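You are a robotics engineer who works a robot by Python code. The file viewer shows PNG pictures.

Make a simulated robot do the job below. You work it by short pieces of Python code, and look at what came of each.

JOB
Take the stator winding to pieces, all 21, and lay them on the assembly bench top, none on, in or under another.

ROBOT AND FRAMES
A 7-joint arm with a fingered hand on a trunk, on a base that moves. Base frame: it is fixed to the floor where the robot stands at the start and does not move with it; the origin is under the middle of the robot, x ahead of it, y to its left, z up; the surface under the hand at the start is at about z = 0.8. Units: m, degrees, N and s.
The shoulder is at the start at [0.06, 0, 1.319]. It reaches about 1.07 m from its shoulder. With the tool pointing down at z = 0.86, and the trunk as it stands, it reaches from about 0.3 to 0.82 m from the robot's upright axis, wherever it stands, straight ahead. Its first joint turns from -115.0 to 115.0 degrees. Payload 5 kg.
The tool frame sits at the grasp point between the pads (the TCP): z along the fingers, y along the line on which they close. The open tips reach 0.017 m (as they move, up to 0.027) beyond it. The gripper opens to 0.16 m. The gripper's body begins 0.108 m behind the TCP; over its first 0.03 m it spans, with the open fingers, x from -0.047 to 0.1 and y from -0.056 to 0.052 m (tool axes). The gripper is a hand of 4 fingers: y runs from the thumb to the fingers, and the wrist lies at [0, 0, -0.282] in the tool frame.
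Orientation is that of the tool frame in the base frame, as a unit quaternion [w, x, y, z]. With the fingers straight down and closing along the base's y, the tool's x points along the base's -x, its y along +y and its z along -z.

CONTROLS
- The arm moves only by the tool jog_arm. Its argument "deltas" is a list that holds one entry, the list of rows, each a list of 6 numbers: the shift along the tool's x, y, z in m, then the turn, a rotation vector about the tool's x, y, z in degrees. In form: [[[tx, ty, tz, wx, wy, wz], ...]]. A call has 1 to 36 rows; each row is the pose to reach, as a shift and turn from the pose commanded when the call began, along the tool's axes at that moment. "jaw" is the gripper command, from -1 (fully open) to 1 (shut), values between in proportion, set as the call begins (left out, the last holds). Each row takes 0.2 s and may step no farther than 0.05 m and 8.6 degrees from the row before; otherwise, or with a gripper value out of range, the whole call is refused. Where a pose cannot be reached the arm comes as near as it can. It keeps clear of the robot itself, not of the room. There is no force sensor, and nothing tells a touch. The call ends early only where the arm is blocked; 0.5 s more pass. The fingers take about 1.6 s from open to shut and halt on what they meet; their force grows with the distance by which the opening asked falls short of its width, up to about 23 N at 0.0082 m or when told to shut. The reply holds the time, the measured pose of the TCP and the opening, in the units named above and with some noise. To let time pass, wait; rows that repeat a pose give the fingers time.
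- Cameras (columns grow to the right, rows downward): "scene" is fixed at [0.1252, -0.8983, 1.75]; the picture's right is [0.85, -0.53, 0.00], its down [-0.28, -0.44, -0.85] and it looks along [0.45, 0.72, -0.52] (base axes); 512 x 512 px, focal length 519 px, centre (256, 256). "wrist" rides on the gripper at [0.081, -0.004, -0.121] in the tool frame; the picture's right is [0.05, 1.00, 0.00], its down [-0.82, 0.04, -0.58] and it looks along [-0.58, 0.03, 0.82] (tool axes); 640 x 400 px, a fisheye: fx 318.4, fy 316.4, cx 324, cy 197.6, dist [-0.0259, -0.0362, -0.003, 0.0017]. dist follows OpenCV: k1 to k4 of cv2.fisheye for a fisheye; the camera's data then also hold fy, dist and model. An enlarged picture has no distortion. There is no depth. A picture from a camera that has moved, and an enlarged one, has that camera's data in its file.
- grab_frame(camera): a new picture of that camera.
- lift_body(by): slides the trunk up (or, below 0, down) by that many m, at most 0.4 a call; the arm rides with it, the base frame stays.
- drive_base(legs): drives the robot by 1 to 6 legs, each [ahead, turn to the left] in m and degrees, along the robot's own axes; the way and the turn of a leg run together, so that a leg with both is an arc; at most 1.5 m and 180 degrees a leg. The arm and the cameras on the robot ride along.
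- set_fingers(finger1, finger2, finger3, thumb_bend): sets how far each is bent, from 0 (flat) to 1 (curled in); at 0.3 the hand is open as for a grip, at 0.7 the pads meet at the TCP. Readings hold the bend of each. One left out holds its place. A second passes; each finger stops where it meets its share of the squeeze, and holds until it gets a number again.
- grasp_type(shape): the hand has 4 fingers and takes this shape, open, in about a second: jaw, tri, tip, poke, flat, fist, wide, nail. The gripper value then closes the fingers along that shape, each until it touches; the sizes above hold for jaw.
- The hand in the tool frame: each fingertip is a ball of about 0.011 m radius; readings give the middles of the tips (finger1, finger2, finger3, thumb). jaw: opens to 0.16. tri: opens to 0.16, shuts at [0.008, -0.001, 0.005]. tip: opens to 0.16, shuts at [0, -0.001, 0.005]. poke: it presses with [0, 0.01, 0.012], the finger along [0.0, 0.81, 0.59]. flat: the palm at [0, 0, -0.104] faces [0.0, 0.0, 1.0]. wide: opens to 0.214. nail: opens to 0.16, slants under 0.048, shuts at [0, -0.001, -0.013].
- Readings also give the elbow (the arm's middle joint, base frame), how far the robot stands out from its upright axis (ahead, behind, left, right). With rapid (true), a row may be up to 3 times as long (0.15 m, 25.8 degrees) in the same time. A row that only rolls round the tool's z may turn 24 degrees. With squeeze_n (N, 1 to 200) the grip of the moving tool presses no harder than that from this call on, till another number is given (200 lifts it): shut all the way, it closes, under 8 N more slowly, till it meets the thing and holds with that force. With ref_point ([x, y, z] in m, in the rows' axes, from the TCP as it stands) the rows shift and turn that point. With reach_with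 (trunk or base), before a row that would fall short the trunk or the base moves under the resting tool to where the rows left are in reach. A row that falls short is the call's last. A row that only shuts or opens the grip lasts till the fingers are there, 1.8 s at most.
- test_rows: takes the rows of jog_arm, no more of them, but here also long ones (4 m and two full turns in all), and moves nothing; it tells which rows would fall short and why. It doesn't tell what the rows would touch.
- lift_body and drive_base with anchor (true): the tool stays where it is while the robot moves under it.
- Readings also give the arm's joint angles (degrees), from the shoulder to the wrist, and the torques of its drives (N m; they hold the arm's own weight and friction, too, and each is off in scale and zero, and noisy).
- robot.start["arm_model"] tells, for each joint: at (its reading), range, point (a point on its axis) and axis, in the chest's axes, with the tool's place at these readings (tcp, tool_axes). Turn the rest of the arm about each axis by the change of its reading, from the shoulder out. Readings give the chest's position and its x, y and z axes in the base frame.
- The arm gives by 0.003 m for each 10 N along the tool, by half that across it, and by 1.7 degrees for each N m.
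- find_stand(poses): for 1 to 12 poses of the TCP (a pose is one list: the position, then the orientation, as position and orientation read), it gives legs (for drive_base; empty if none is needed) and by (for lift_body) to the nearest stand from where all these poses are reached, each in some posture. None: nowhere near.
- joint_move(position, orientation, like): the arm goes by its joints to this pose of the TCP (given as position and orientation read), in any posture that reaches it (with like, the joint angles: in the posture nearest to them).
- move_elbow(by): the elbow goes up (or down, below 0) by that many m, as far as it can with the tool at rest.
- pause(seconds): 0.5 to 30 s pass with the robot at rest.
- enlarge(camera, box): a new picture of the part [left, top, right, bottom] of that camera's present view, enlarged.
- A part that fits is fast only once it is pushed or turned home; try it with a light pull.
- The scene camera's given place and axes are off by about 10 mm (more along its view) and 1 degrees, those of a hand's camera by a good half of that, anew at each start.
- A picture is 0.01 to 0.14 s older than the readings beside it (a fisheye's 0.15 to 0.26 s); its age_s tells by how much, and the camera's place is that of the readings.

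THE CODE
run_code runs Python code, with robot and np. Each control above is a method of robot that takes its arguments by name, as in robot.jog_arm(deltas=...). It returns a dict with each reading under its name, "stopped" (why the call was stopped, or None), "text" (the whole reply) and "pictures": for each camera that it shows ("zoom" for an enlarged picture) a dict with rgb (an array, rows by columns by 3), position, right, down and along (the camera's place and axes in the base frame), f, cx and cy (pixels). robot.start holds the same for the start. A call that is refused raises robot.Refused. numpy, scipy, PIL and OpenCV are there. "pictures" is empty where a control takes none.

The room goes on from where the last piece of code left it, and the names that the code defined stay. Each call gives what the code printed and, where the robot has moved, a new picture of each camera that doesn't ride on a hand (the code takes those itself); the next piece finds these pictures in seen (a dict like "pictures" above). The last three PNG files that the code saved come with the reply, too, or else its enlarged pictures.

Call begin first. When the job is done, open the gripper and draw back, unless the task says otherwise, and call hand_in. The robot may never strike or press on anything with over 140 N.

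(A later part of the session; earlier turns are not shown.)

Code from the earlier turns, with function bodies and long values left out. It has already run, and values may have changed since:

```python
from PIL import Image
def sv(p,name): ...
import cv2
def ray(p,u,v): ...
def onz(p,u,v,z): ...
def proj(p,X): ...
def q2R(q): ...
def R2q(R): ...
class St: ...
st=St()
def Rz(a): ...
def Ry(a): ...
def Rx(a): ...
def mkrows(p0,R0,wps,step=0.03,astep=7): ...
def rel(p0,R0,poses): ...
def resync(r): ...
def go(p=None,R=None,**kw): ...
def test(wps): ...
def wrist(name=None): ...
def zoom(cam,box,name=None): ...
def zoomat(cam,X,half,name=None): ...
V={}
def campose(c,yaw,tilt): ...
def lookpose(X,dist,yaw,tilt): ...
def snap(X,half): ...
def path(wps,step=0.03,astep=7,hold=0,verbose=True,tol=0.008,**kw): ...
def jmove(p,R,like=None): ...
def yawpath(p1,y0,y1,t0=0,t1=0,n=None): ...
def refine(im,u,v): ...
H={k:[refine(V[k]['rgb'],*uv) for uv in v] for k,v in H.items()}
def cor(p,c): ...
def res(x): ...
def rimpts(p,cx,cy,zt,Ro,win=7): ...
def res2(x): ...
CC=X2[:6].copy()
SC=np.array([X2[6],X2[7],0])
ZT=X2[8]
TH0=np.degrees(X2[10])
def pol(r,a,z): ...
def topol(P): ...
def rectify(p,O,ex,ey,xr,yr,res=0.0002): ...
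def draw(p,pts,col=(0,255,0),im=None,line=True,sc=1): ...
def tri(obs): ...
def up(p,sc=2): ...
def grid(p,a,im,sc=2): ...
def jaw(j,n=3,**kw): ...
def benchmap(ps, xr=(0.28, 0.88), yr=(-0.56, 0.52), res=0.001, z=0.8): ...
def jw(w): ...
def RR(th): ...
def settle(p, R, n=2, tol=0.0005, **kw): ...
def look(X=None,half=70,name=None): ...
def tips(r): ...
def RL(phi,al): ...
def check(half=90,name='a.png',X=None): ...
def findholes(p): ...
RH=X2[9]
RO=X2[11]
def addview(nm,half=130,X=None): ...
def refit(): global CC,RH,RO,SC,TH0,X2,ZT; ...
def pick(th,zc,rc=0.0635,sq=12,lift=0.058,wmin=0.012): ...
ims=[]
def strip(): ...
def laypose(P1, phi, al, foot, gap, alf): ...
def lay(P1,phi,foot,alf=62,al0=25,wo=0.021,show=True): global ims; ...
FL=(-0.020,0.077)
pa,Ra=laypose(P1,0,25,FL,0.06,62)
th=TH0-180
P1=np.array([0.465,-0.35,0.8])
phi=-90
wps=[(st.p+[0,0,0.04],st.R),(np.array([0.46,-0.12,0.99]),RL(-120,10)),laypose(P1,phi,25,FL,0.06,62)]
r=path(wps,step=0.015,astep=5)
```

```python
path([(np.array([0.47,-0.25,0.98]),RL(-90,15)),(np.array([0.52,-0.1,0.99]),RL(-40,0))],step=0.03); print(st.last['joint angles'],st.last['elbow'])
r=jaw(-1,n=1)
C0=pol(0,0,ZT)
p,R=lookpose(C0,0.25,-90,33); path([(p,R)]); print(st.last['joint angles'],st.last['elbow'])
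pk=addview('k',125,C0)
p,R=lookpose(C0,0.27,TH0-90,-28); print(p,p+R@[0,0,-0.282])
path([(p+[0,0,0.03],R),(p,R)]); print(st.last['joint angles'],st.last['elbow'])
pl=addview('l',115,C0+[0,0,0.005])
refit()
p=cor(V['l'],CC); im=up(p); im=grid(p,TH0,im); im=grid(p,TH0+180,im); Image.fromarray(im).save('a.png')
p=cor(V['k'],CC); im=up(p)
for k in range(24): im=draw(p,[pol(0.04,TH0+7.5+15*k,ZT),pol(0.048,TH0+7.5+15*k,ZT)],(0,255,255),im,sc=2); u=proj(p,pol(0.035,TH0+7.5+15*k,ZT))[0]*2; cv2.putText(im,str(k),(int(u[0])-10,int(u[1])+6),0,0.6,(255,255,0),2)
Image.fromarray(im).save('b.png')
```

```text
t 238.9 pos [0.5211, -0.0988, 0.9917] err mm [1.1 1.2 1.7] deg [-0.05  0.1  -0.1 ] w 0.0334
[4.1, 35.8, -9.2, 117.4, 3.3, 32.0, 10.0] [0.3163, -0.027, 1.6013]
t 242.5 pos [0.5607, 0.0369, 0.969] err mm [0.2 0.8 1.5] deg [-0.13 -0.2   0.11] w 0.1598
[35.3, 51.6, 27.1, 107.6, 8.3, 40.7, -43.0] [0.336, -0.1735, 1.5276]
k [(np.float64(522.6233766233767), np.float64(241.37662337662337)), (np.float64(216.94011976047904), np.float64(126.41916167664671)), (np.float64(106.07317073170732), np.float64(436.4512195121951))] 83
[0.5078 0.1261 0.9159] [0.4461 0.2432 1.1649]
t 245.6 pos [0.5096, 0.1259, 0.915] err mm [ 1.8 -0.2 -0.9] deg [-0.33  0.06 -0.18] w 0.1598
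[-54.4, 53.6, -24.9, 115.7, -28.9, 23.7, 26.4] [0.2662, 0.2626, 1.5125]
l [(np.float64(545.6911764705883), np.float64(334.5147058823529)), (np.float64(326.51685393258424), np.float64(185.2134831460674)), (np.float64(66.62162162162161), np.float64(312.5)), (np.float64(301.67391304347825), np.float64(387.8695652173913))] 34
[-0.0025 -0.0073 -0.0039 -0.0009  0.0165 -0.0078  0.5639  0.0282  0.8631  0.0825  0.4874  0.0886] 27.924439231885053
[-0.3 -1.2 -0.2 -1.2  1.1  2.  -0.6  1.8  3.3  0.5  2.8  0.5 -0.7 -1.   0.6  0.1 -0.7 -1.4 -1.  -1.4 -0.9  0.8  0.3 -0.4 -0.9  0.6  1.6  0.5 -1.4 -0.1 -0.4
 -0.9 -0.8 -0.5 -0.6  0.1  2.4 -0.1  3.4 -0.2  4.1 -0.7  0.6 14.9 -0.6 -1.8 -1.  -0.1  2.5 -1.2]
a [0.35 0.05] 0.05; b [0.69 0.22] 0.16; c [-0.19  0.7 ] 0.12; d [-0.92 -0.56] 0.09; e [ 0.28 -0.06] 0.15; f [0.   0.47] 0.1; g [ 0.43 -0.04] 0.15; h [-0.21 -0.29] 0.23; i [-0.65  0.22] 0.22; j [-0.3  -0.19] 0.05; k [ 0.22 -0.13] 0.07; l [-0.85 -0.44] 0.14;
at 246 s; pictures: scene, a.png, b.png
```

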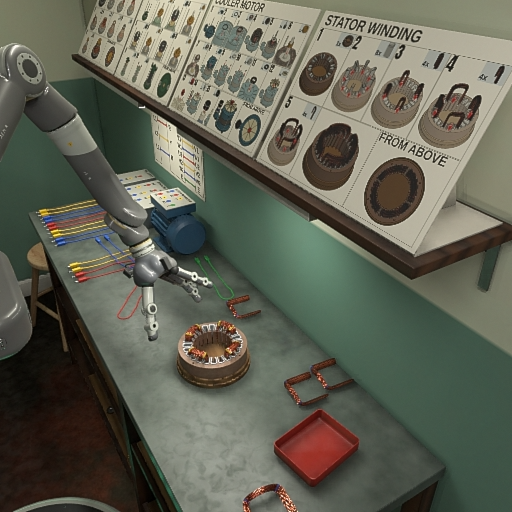

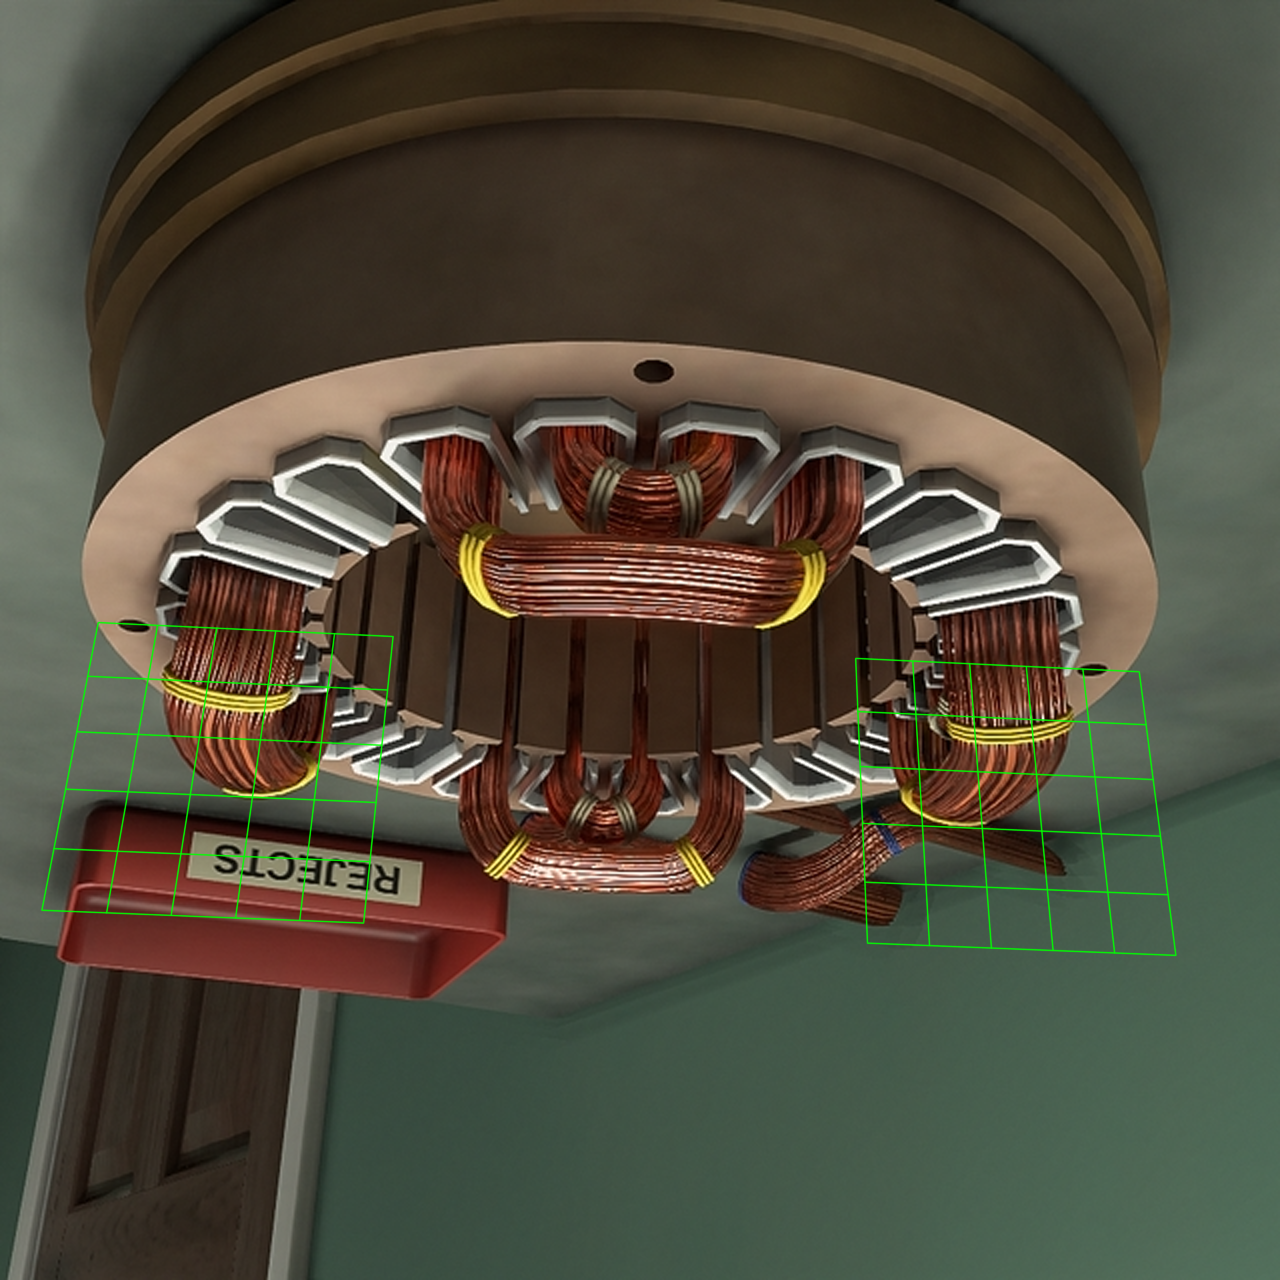

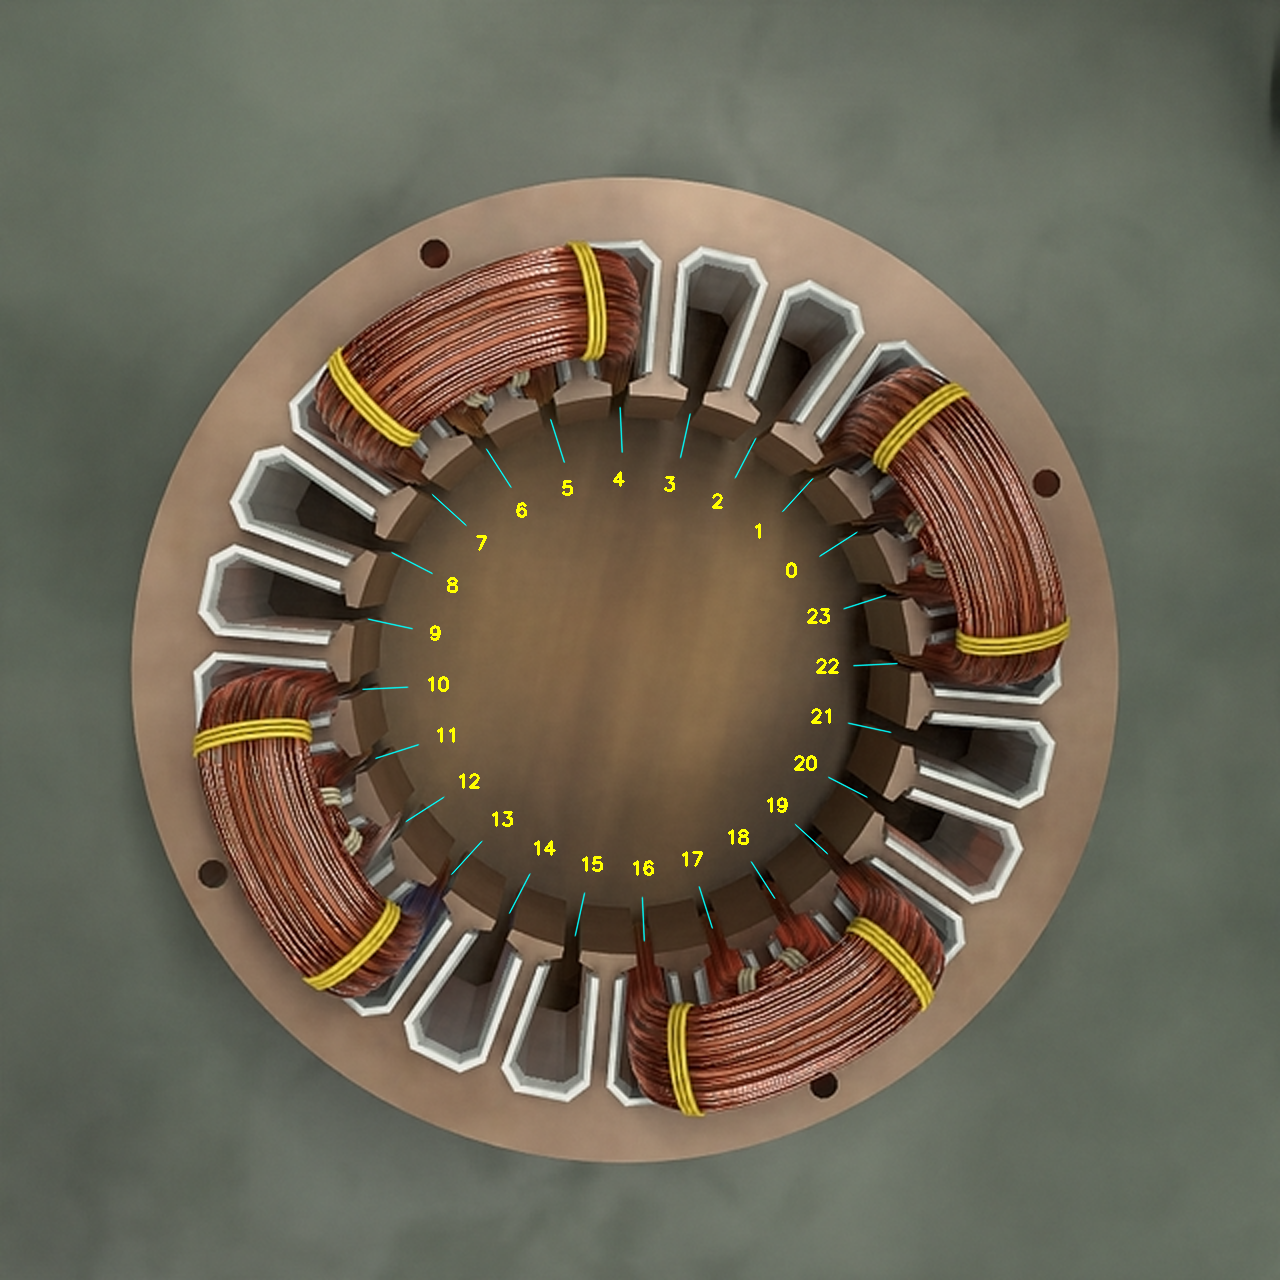

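```python
H['l']=H['l'][:3]; refit(); print()
def onr(p,u,v,r_,far=False):
    o,d=ray(p,u,v); oo=(o-SC)[:2]; dd=d[:2]
    t=np.sort(np.roots([dd@dd,2*oo@dd,oo@oo-r_**2]).real)[1 if far else 0]; P=topol(o+t*d); P[2]-=ZT; return P
p=cor(V['l'],CC)
print('mid front',[onr(p,643/2,v/2,0.0635) for v in (535,620)])
print('mid back',[onr(p,600/2,v/2,0.0635,True) for v in (841,892)])
print('small front',[onr(p,645/2,v/2,0.0635) for v in (468,535)])
print('small back',[onr(p,602/2,v/2,0.0635,True) for v in (798,838)])
print('liner outer',[onr(p,578/2,v/2,0.0755) for v in (398,416,424)])
p=cor(V['d'],CC)
print('large front',[onr(p,830/2,v/2,0.0635) for v in (608,690)])
p=cor(V['k'],CC)
for uv in [(722,250),(716,386),(680,378),(704,397),(679,264),(766,280)]: print(topol(onz(p,uv[0]/2,uv[1]/2,ZT+0.004)))
for uv in [(430,290),(470,385),(1040,518),(940,553)]: print(topol(onz(p,uv[0]/2,uv[1]/2,ZT+0.02)))
```

```text
[-0.0024 -0.0071 -0.0039 -0.0004  0.0162 -0.0076  0.5638  0.0282  0.8632  0.0826  0.4874  0.0885] 27.925723639501427
[-0.3 -1.2 -0.1 -1.2  1.   2.  -0.6  1.7  3.3  0.6  2.7  0.5 -0.7 -1.   0.6  0.1 -0.7 -1.3 -1.  -1.5 -1.   0.8  0.4 -0.3 -1.   0.5  1.6  0.5 -1.4 -0.2 -0.3
 -1.  -0.8 -0.6 -0.6  0.2  2.5 -0.1  3.3 -0.3  4.1 -0.6 -0.6 -1.8 -1.  -0.1  2.4 -1.1]
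a [0.33 0.04] 0.05; b [0.69 0.22] 0.16; c [-0.2   0.71] 0.12; d [-0.94 -0.56] 0.09; e [ 0.26 -0.07] 0.15; f [0.02 0.46] 0.1; g [ 0.43 -0.03] 0.16; h [-0.18 -0.29] 0.23; i [-0.64  0.2 ] 0.22; j [-0.31 -0.21] 0.05; k [ 0.21 -0.13] 0.07; l [-0.86 -0.44] 0.14; 
mid front [array([  0.0635, 118.4602,   0.0133]), array([  0.0635, 118.2097,   0.0258])]
mid back [array([  0.0635, -63.2529,   0.0143]), array([  0.0635, -62.923 ,   0.025 ])]
small front [array([  0.0635, 118.422 ,   0.0028]), array([  0.0635, 118.2199,   0.0133])]
small back [array([  0.0635, -63.1651,   0.005 ]), array([  0.0635, -62.9033,   0.0136])]
liner outer [array([  0.0755, 125.6116,  -0.0003]), array([  0.0755, 125.5255,   0.0025]), array([  0.0755, 125.4876,   0.0037])]
large front [array([  0.0635, 121.807 ,   0.022 ]), array([  0.0635, 122.3072,   0.0354])]
[ 0.0764 80.9485  0.8672]
[ 0.0532 76.7552  0.8672]
[ 0.0531 83.7371  0.8672]
[ 0.0508 78.4375  0.8672]
[ 0.0727 86.3569  0.8672]
[ 0.0735 74.1978  0.8672]
[  0.0723 120.2986   0.8832]
[  0.0559 121.7146   0.8832]
[ 0.0729 25.0247  0.8832]
[ 0.0551 25.9994  0.8832]
at 246 s; pictures: none, as the robot has not moved
```

```python
r=jaw(jw(0.040),n=1)
th=TH0+90
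path([(st.p+[0,0,0.04],st.R),(np.array([0.53,0.11,0.96]),RL(60,0)),(pol(0.0635,th,0.94),RR(th))],step=0.025); print(st.last['joint angles'],st.last['elbow'])
go(pol(0.0635,th,ZT+0.055),step=0.01); addview('m',130); check()
pick(th,0.019,sq=10)
robot.pause(seconds=0.5); look(st.p+[0,0,-0.03],half=120,name='b.png'); zoomat('scene',st.p+[0,0,-0.03],45,'c.png')
FM=(-0.013,0.0675)
P1=np.array([0.58,0.285,0.8]); phi=0
wps=[(st.p+[0,0,0.03],st.R),(np.array([0.56,0.2,0.97]),RL(60,5)),laypose(P1,phi,25,FM,0.06,56)]
test(wps+[laypose(P1,phi,25,FM,0.01,56),laypose(P1,phi,56,FM,0.0,56)]);
```

```text
t 253.0 pos [0.5348, 0.0836, 0.9401] err mm [ 0.7 -0.7  0.1] deg [0.22 0.06 0.09] w 0.041
[10.8, 46.2, 24.1, 114.1, -47.0, 32.3, -84.5] [0.3613, -0.0404, 1.5569]
t 253.9 pos [0.5344, 0.0843, 0.9177] err mm [ 0.3  0.  -0.5] deg [ 0.22  0.06 -0.05] w 0.041
m [(np.float64(379.9908256880734), np.float64(244.72018348623854))] 23
t 256.7 pos [0.5345, 0.0841, 0.8875] err mm [ 0.4 -0.2  0.3] deg [ 0.22  0.06 -0.05] w 0.041
grip [0.5343, 0.0841, 0.8876] 0.0157 [-0.0007, 0.0161, 0.006] [-0.0006, -0.0198, 0.0038]
w 0.0157
t 262.7 pos [0.5335, 0.0851, 0.945] err mm [-0.6  0.8 -0.2] deg [ 0.22  0.06 -0.05] w 0.0157
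[-0.0007, 0.0161, 0.006] [-0.0006, -0.0198, 0.0038]
every row is in reach
fingertips at the last pose, as now bent (base frame): [[0.637, 0.315, 0.927], [0.594, 0.285, 0.858], [0.636, 0.255, 0.925], [0.572, 0.285, 0.83]]
at 263 s; pictures: scene, a.png, b.png, c.png
```

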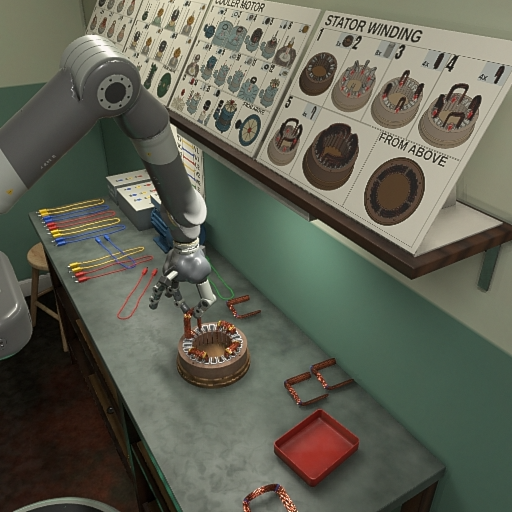

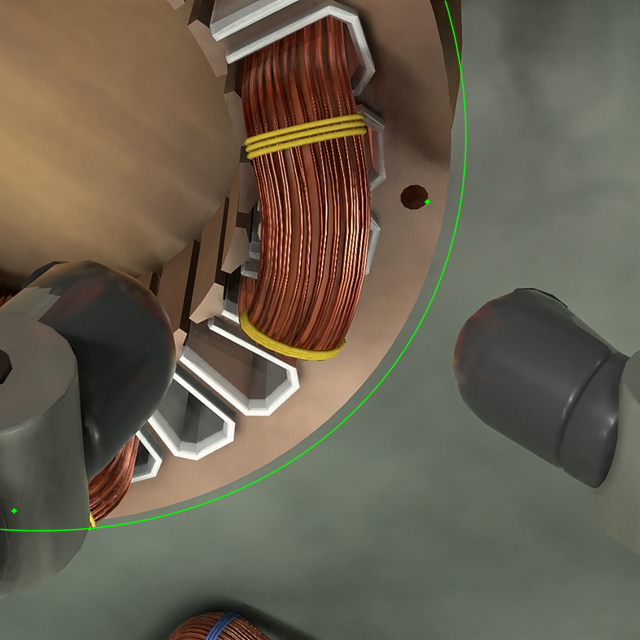

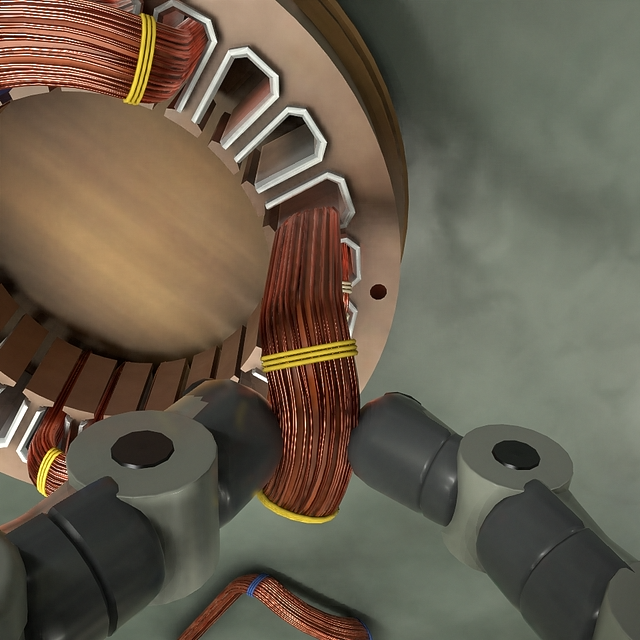

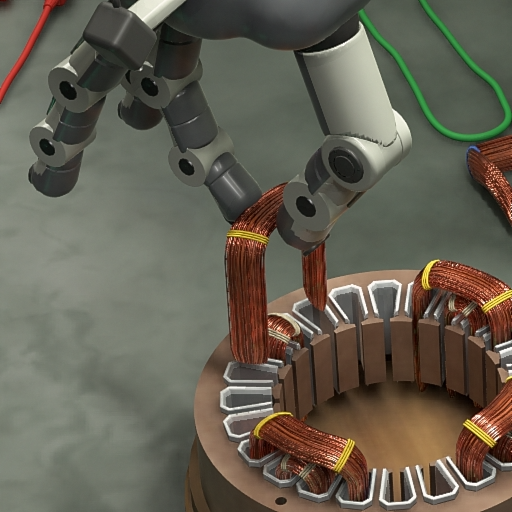

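```python
def check(half=90,name='a.png',X=None):
    r=robot.pause(seconds=0.5); p=look(X,half=half); im=p['rgb'].copy()
    im=draw(p,[pol(RO,a,ZT) for a in range(0,361,3)],im=im)
    im=draw(p,[pol(RH,TH0+90*k,ZT) for k in range(4)],im=im,line=False)
    Image.fromarray(im).save(name); return p
r=path(wps,step=0.015,astep=5); print(r['joint angles'],r['elbow'])
lay(P1,phi,FM,alf=56)
```

```text
t 269.2 pos [0.6134, 0.2855, 0.9285] err mm [1.5 0.5 1.8] deg [ 0.1  -0.22 -0.06] w 0.014
[-50.5, 53.2, -20.8, 105.8, 7.2, 3.7, 31.7] [0.2799, 0.2468, 1.5143]
t 272.4 pos [0.5806, 0.2856, 0.8581] err mm [0.6 0.6 1.6] deg [ 0.   -0.17 -0.  ] w 0.0139
[-82.9, 82.7, -36.4, 111.9, 49.5, -35.0, 51.8] [0.1323, 0.3819, 1.3327]
t 273.3 pos [0.5804, 0.2861, 0.8506] err mm [0.4 1.1 2.1] deg [ 0.03 -0.14  0.11] w 0.0139
t 279.4 pos [0.5682, 0.2837, 0.9185] err mm [ 0.2 -1.3 -0. ] deg [ 0.07 -0.1   0.04] w 0.0356
at 280 s; pictures: scene, a.png, c.png
```

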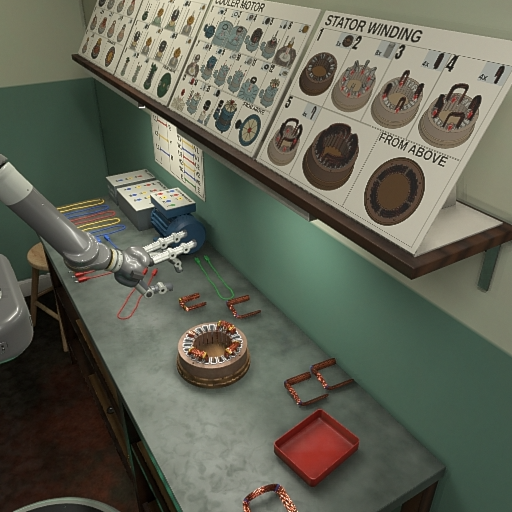

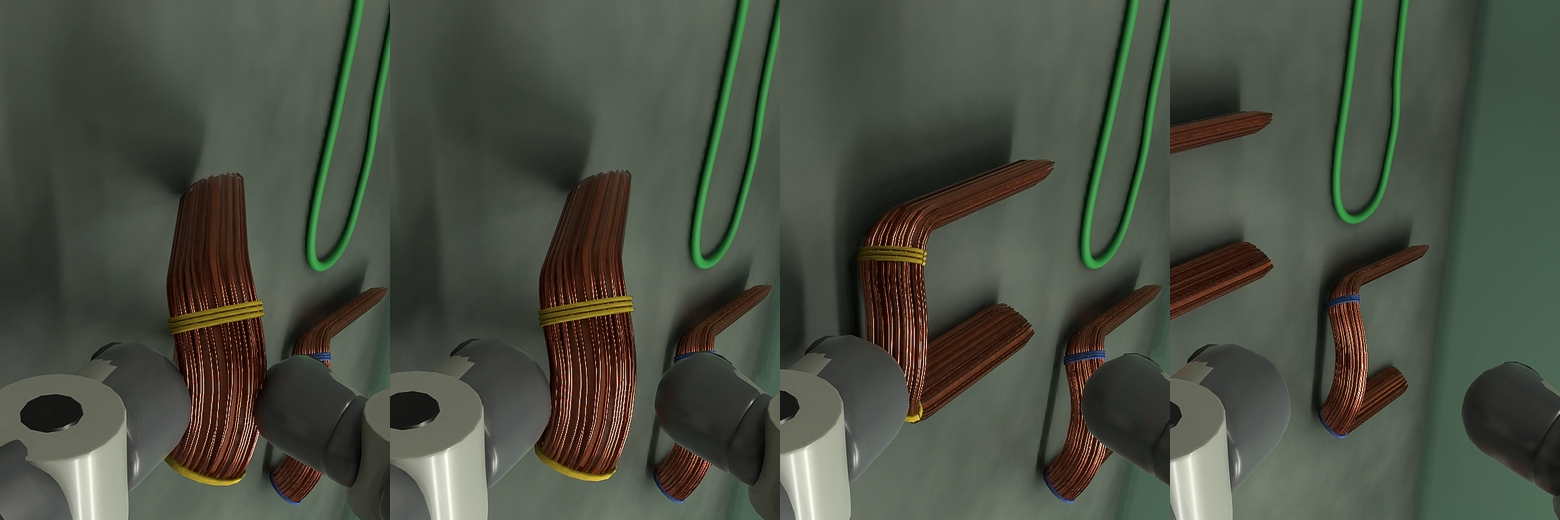

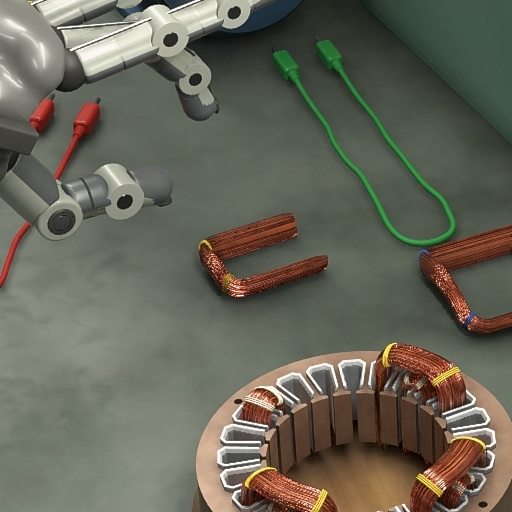

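```python
r=jaw(jw(0.040),n=1)
th=TH0
path([(np.array([0.57,0.2,0.96]),RL(0,20)),(pol(0.0635,th,0.94),RR(th))],step=0.025); print(st.last['joint angles'],st.last['elbow'])
go(pol(0.0635,th,ZT+0.055),step=0.01); addview('n',130); check()
pick(th,0.019,sq=10)
robot.pause(seconds=0.5); look(st.p+[0,0,-0.03],half=120,name='b.png')
P1=np.array([0.58,0.19,0.8]); phi=0
wps=[(st.p+[0,0,0.015],st.R),(np.array([0.62,0.15,0.97]),RL(10,15)),laypose(P1,phi,25,FM,0.06,56)]
test(wps+[laypose(P1,phi,25,FM,0.01,56),laypose(P1,phi,56,FM,0.0,56)]);
r=path(wps,step=0.015,astep=5); print(r['joint angles'],r['elbow'])
if r['width']>0.012: lay(P1,phi,FM,alf=56)
```

```text
t 283.6 pos [0.6203, 0.0582, 0.9397] err mm [ 0.3  0.3 -0.3] deg [0.37 0.18 0.07] w 0.0392
[3.7, 49.7, 12.3, 98.0, -26.4, 39.7, -20.4] [0.3797, -0.0085, 1.5256]
t 284.6 pos [0.6202, 0.058, 0.918] err mm [ 0.2  0.1 -0.2] deg [ 0.16  0.04 -0.03] w 0.0392
n [(np.float64(382.147465437788), np.float64(255.5069124423963))] 27
t 287.8 pos [0.6211, 0.0584, 0.8865] err mm [ 1.1  0.5 -0.7] deg [ 0.31  0.08 -0.19] w 0.0392
grip [0.6212, 0.0582, 0.8862] 0.0128 [-0.0001, 0.0149, 0.0058] [-0.0004, -0.0199, 0.0038]
w 0.0128
t 293.5 pos [0.6197, 0.0576, 0.9454] err mm [-0.3 -0.3  0.2] deg [ 0.22  0.14 -0.03] w 0.0128
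[-0.0001, 0.0149, 0.0058] [-0.0004, -0.0199, 0.0038]
every row is in reach
fingertips at the last pose, as now bent (base frame): [[0.639, 0.22, 0.931], [0.594, 0.19, 0.858], [0.639, 0.16, 0.932], [0.572, 0.19, 0.83]]
t 296.8 pos [0.6139, 0.1902, 0.9258] err mm [ 2.   0.2 -0.9] deg [-0.08 -0.24 -0.02] w 0.0128
[-38.2, 48.6, -16.7, 114.4, -3.6, -4.6, 35.4] [0.315, 0.1872, 1.5327]
t 300.1 pos [0.5814, 0.1907, 0.8564] err mm [ 1.4  0.7 -0.1] deg [ 0.11 -0.06 -0.03] w 0.0128
[-66.3, 77.1, -28.0, 121.2, 45.7, -56.0, 54.1] [0.2325, 0.344, 1.3606]
t 300.9 pos [0.5799, 0.1902, 0.8499] err mm [-0.1  0.2  1.4] deg [-0.14 -0.17 -0.08] w 0.0129
t 307.1 pos [0.5698, 0.1893, 0.9187] err mm [ 1.8 -0.7  0.2] deg [-0.18  0.01 -0.  ] w 0.0354
at 308 s; pictures: scene, b.png, a.png, c.png
```

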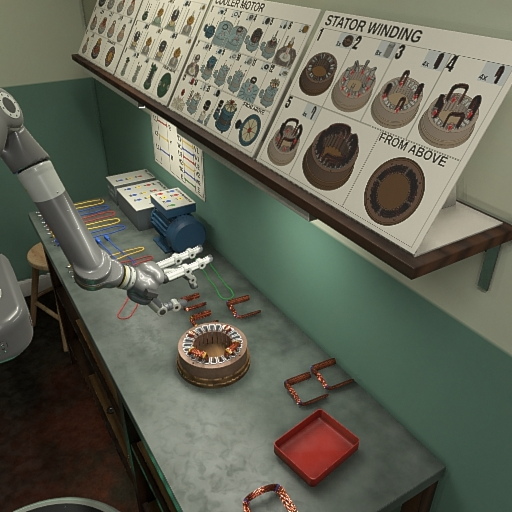

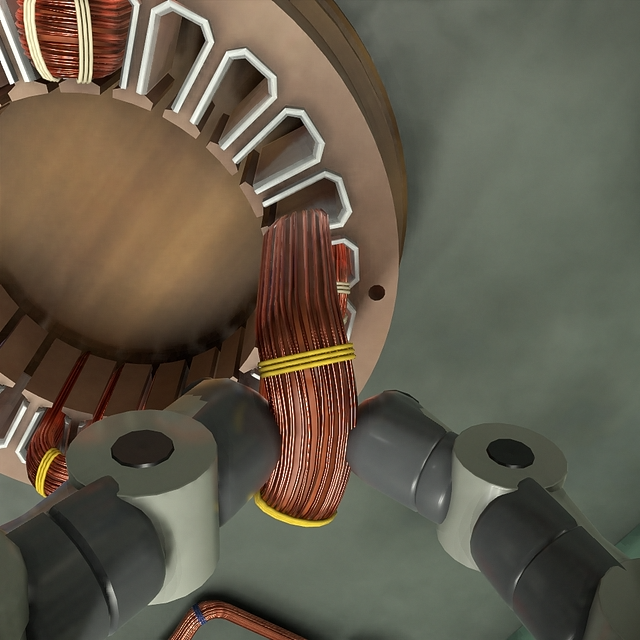

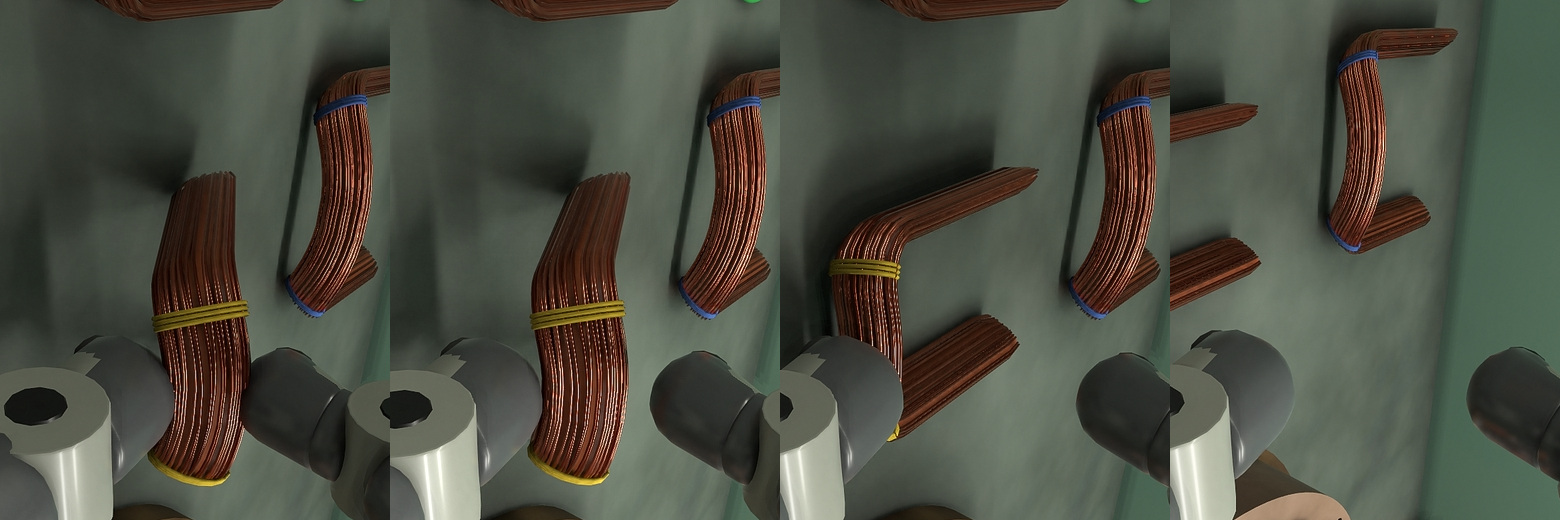

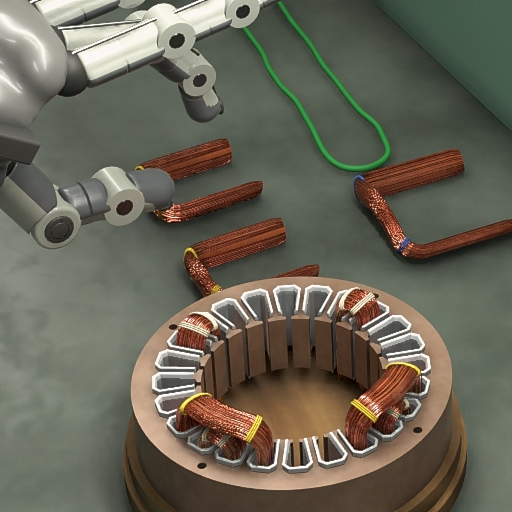

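```python
r=jaw(jw(0.040),n=1)
th=TH0-90
path([(np.array([0.57,0.15,0.96]),RL(0,15)),(np.array([0.58,0.05,0.96]),RL(-25,0)),(pol(0.0635,th,0.94),RR(th))],step=0.025); print(st.last['joint angles'],st.last['elbow'])
go(pol(0.0635,th,ZT+0.055),step=0.01); addview('o',130)
pick(th,0.0195,sq=10,wmin=0.010)
robot.pause(seconds=0.5); look(st.p+[0,0,-0.03],half=120,name='b.png')
P1=np.array([0.545,-0.18,0.8]); phi=0
wps=[(st.p+[0,0,0.02],st.R),(np.array([0.59,-0.13,0.965]),RL(-30,10)),laypose(P1,phi,25,FM,0.06,56)]
t=test(wps+[laypose(P1,phi,25,FM,0.01,56),laypose(P1,phi,56,FM,0.0,56)])
assert 'every row' in t['text']
r=path(wps,step=0.015,astep=5); print(r['joint angles'],r['elbow'])
if r['width']>0.010: lay(P1,phi,FM,alf=56)
```

```text
t 312.1 pos [0.5946, -0.0276, 0.9397] err mm [ 1.   0.3 -0.3] deg [ 0.25 -0.06 -0.05] w 0.0402
[-1.9, 46.5, -6.2, 104.3, 0.9, 34.4, 42.5] [0.3682, 0.0081, 1.5444]
t 313.2 pos [0.5938, -0.0262, 0.918] err mm [ 0.2  1.7 -0.2] deg [ 0.14 -0.08  0.2 ] w 0.0402
o [(np.float64(379.1926605504587), np.float64(252.9816513761468))] 14
t 315.6 pos [0.594, -0.0281, 0.8883] err mm [ 0.4 -0.2  0.6] deg [ 0.14 -0.08  0.2 ] w 0.0402
grip [0.594, -0.028, 0.8881] 0.0147 [-0.0007, 0.0158, 0.0054] [0.0002, -0.0201, 0.0041]
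w 0.0146
t 321.2 pos [0.5934, -0.0276, 0.9462] err mm [-0.2  0.3  0.5] deg [ 0.14 -0.08  0.2 ] w 0.0146
[-0.0007, 0.0158, 0.0054] [0.0002, -0.0201, 0.0041]
every row is in reach
fingertips at the last pose, as now bent (base frame): [[0.602, -0.15, 0.924], [0.559, -0.18, 0.858], [0.603, -0.21, 0.927], [0.537, -0.18, 0.83]]
t 325.4 pos [0.5777, -0.1801, 0.9272] err mm [ 0.8 -0.1  0.5] deg [ 0.04 -0.16 -0.16] w 0.0146
[33.9, 45.4, 10.6, 120.9, -22.2, -10.7, 0.3] [0.3161, -0.1641, 1.5462]
t 328.7 pos [0.5448, -0.18, 0.8548] err mm [-0.2  0.  -1.7] deg [-0.11  0.08  0.03] w 0.0143
[45.4, 70.3, 7.9, 126.0, -11.1, -75.9, 2.9] [0.3294, -0.2655, 1.3994]
t 329.7 pos [0.5455, -0.1806, 0.8504] err mm [ 0.5 -0.6  1.9] deg [-0.18 -0.21 -0.  ] w 0.014
t 335.7 pos [0.5331, -0.1798, 0.9171] err mm [ 0.1  0.2 -1.4] deg [-0.14 -0.03 -0.08] w 0.0363
at 336 s; pictures: scene, b.png, a.png, c.png
```

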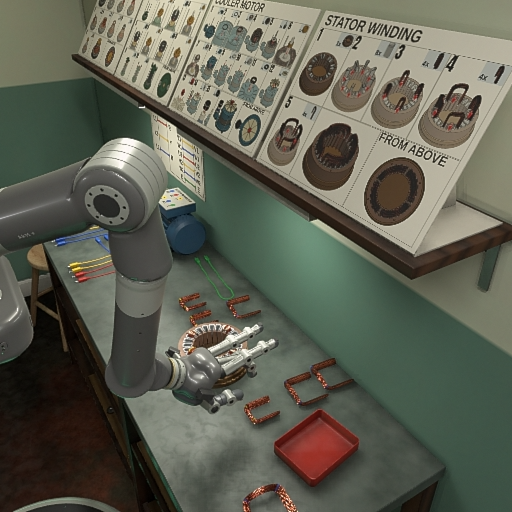

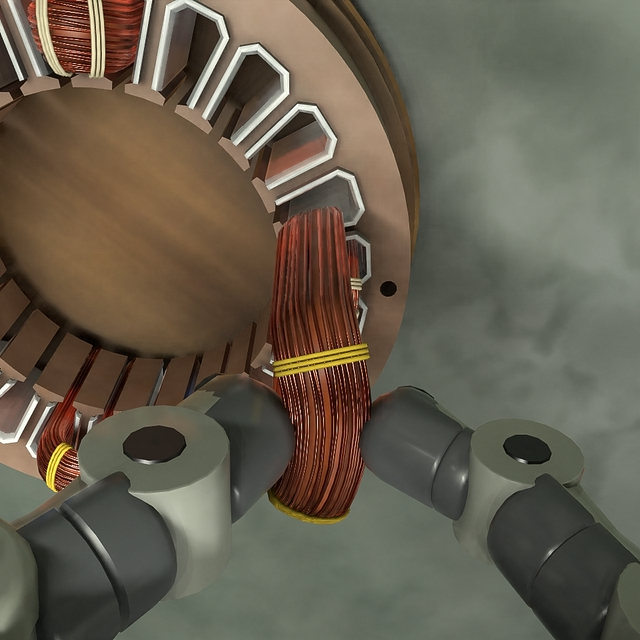

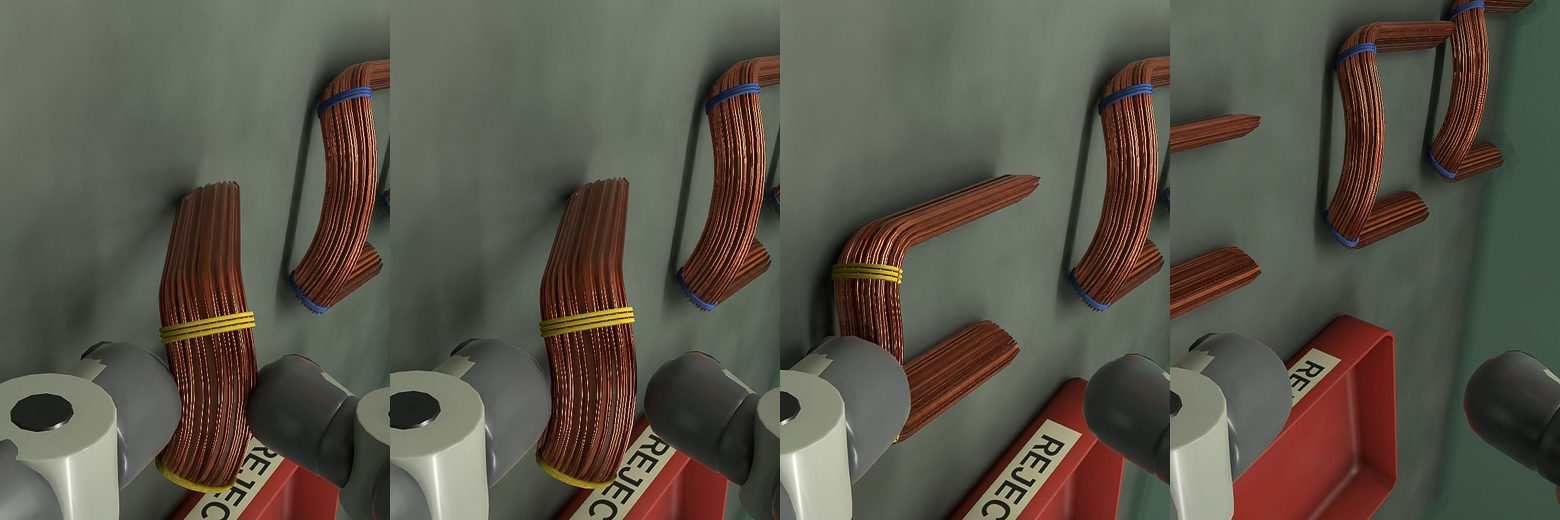

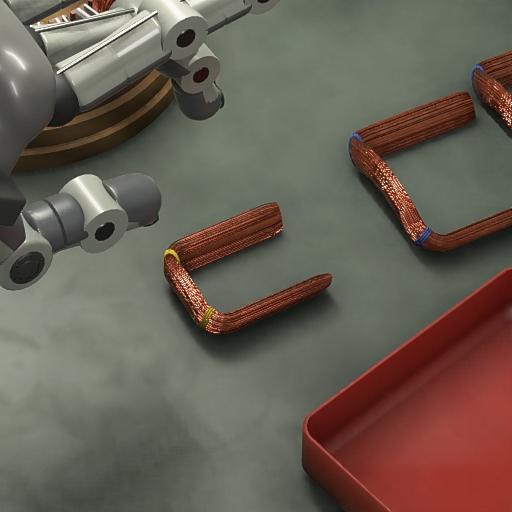

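```python
r=jaw(jw(0.040),n=1)
th=TH0-180
path([(np.array([0.54,-0.15,0.96]),RL(0,15)),(np.array([0.53,-0.08,0.96]),RL(-50,0)),(np.array([0.52,-0.03,0.96]),RL(-100,0)),(pol(0.0635,th,0.94),RR(th))],step=0.025); print(st.last['joint angles'],st.last['elbow'])
go(pol(0.0635,th,ZT+0.055),step=0.01); addview('p',130)
pick(th,0.0195,sq=10,wmin=0.010)
robot.pause(seconds=0.5); look(st.p+[0,0,-0.03],half=120,name='b.png')
P1=np.array([0.475,-0.25,0.8]); phi=-90
wps=[(st.p+[0,0,0.02],st.R),(np.array([0.47,-0.12,0.965]),RL(-120,10)),laypose(P1,phi,25,FM,0.06,56)]
t=test(wps+[laypose(P1,phi,25,FM,0.01,56),laypose(P1,phi,56,FM,0.0,56)])
assert 'every row' in t['text']
r=path(wps,step=0.015,astep=5); print(r['joint angles'],r['elbow'])
if r['width']>0.010: lay(P1,phi,FM,alf=56)
```

```text
t 343.1 pos [0.5075, -0.0024, 0.9388] err mm [-0.2 -0.8 -1.2] deg [ 0.1  -0.06 -0.29] w 0.0395
[-18.1, 41.9, -20.8, 120.5, 29.7, 27.4, 113.4] [0.3352, 0.0743, 1.5667]
t 344.2 pos [0.5082, -0.0029, 0.9168] err mm [ 0.5 -1.3 -1.4] deg [0.   0.   0.07] w 0.0397
p [(np.float64(379.88262910798124), np.float64(243.40845070422534))] 28
t 346.6 pos [0.5079, -0.0006, 0.8869] err mm [ 0.2  1.  -0.8] deg [0.   0.   0.07] w 0.0398
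grip [0.508, -0.0005, 0.8867] 0.0147 [0.0002, 0.0172, 0.0063] [0.0005, -0.0196, 0.0039]
w 0.0147
t 352.7 pos [0.5064, -0.0014, 0.9463] err mm [-1.3  0.2  0.6] deg [ 0.1  -0.06  0.07] w 0.0147
[0.0002, 0.0172, 0.0063] [0.0005, -0.0196, 0.0039]
every row is in reach
fingertips at the last pose, as now bent (base frame): [[0.505, -0.308, 0.926], [0.475, -0.264, 0.858], [0.445, -0.307, 0.925], [0.475, -0.242, 0.829]]
t 358.3 pos [0.4751, -0.282, 0.926] err mm [ 0.1 -0.1 -0.7] deg [-0.07  0.04 -0.36] w 0.0145
[-7.0, 51.4, -31.8, 119.1, -3.1, 9.6, 75.7] [0.3838, 0.0168, 1.521]
t 361.7 pos [0.4763, -0.2472, 0.855] err mm [ 1.3  2.8 -1.5] deg [-0.21 -0.1   0.05] w 0.0144
[-47.4, 93.1, -48.4, 110.6, 9.9, 17.7, 102.8] [0.3398, 0.2656, 1.2587]
t 362.8 pos [0.4755, -0.2495, 0.8484] err mm [ 0.5  0.5 -0.1] deg [-0.31  0.01  0.26] w 0.0148
t 369.0 pos [0.4745, -0.2402, 0.9187] err mm [-0.5 -2.2  0.2] deg [-0.05  0.01  0.26] w 0.0359
at 370 s; pictures: scene, b.png, a.png, c.png
```

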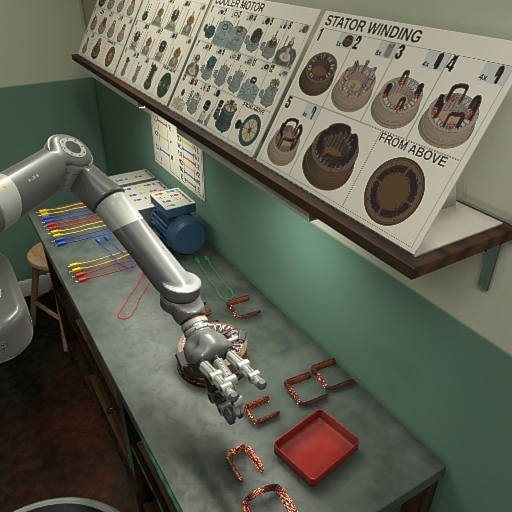

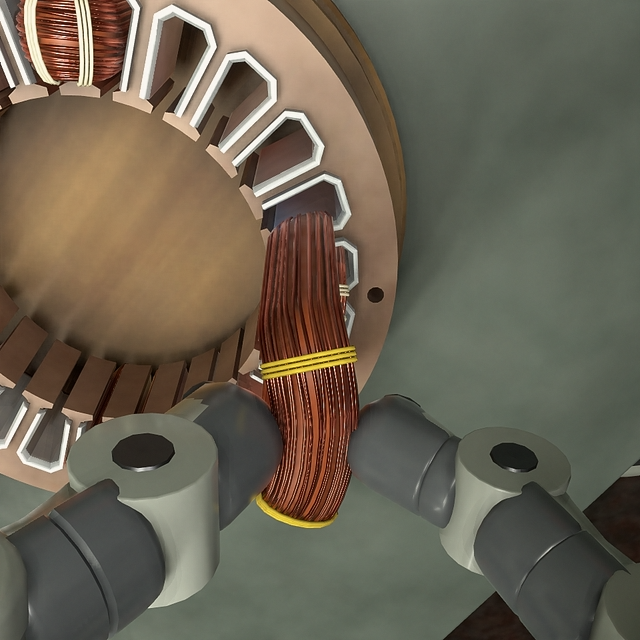

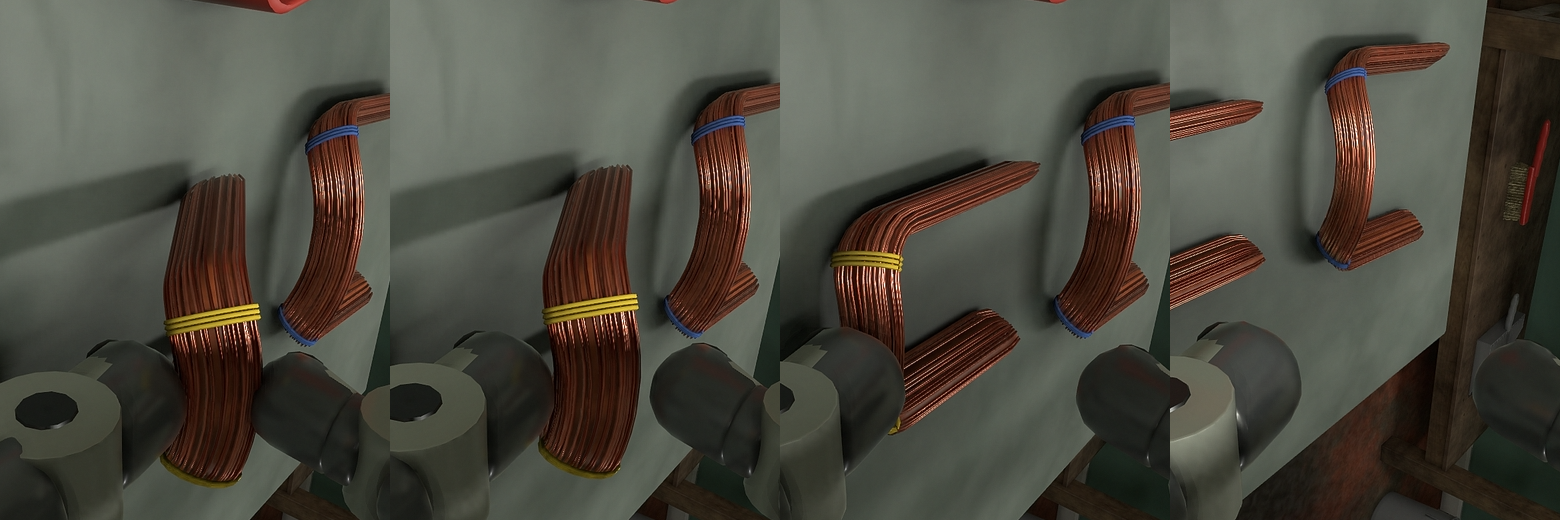

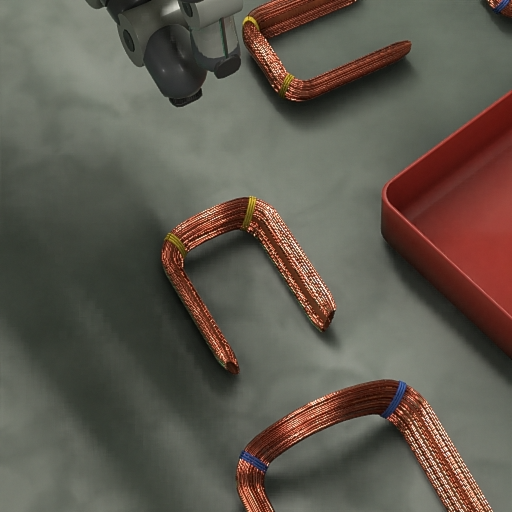

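```python
refit(); print()
r=jaw(jw(0.036),n=1)
th=TH0-180
path([(np.array([0.48,-0.17,0.96]),RL(-100,20)),(np.array([0.5,-0.05,0.95]),RL(-130,5)),(pol(0.0635,th,0.93),RL(th,4))],step=0.025); print(st.last['joint angles'],st.last['elbow'])
go(pol(0.0635,th,ZT+0.035),step=0.007); check(half=70)
r=go(pol(0.0635,th,ZT+0.021),step=0.004); print(r['fingertips'], [topol(P)-[0,0,ZT] for P in tips(r)[[1,3]]])
check(half=70,name='b.png'); zoomat('scene',st.p,42,'c.png');
```

```text
[-0.001  -0.0069 -0.0033  0.0001  0.0109 -0.0045  0.5638  0.028   0.8633  0.0823  0.4818  0.0883] 27.60789124448852
[-0.5 -1.7 -0.3 -1.4  0.8  2.2 -0.8  2.2  3.3  0.7  2.4  0.5 -1.  -1.1  0.3 -0.2 -0.7 -2.1 -1.  -1.8 -0.9  0.9  0.8 -1.  -0.7  0.3  0.   1.2 -3.3 -0.2 -0.2
 -0.4 -0.7 -0.4 -1.  -0.3  2.  -0.   2.6  0.   3.9 -0.2  0.9  3.2  0.1 -1.   0.5 -3.3 -0.  -0.2 -0.2 -1.7 -0.8  0.   1.6 -0.7]
a [0.45 0.07] 0.08; b [0.7  0.24] 0.16; c [-0.17  0.82] 0.13; d [-0.97 -0.51] 0.1; e [ 0.33 -0.01] 0.14; f [0.12 0.6 ] 0.12; g [0.42 0.05] 0.16; h [-0.12 -0.17] 0.23; i [-0.27 -0.23] 0.25; j [-0.79 -0.48] 0.05; k [ 0.19 -0.03] 0.09; l [-0.83 -0.23] 0.15; m [-0.64 -0.7 ] 0.05; n [ 0.11 -0.18] 0.05; o [-0.9  -0.52] 0.07; p [-0.07 -0.04] 0.08; 
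t 373.2 pos [0.5066, -0.0018, 0.9307] err mm [-0.9 -0.4  0.7] deg [ 0.13  0.04 -0.19] w 0.0359
[-26.6, 47.2, -29.9, 117.1, 33.0, 35.7, 109.5] [0.343, 0.1158, 1.5453]
t 374.5 pos [0.5084, -0.0016, 0.8975] err mm [ 0.9 -0.2 -0.8] deg [ 0.18 -0.12 -0.03] w 0.0359
t 376.3 pos [0.509, -0.001, 0.8847] err mm [1.5 0.4 0.4] deg [ 0.24 -0.02 -0.03] w 0.0359
[[0.0305, 0.1256, -0.0156], [0.0005, 0.0279, 0.0061], [-0.0299, 0.1234, -0.0151], [-0.0001, -0.0312, 0.0038]] [array([   0.0902, -151.9089,    0.0172]), array([   0.0311, -152.0424,    0.0155])]
at 377 s; pictures: scene, a.png, b.png, c.png
```

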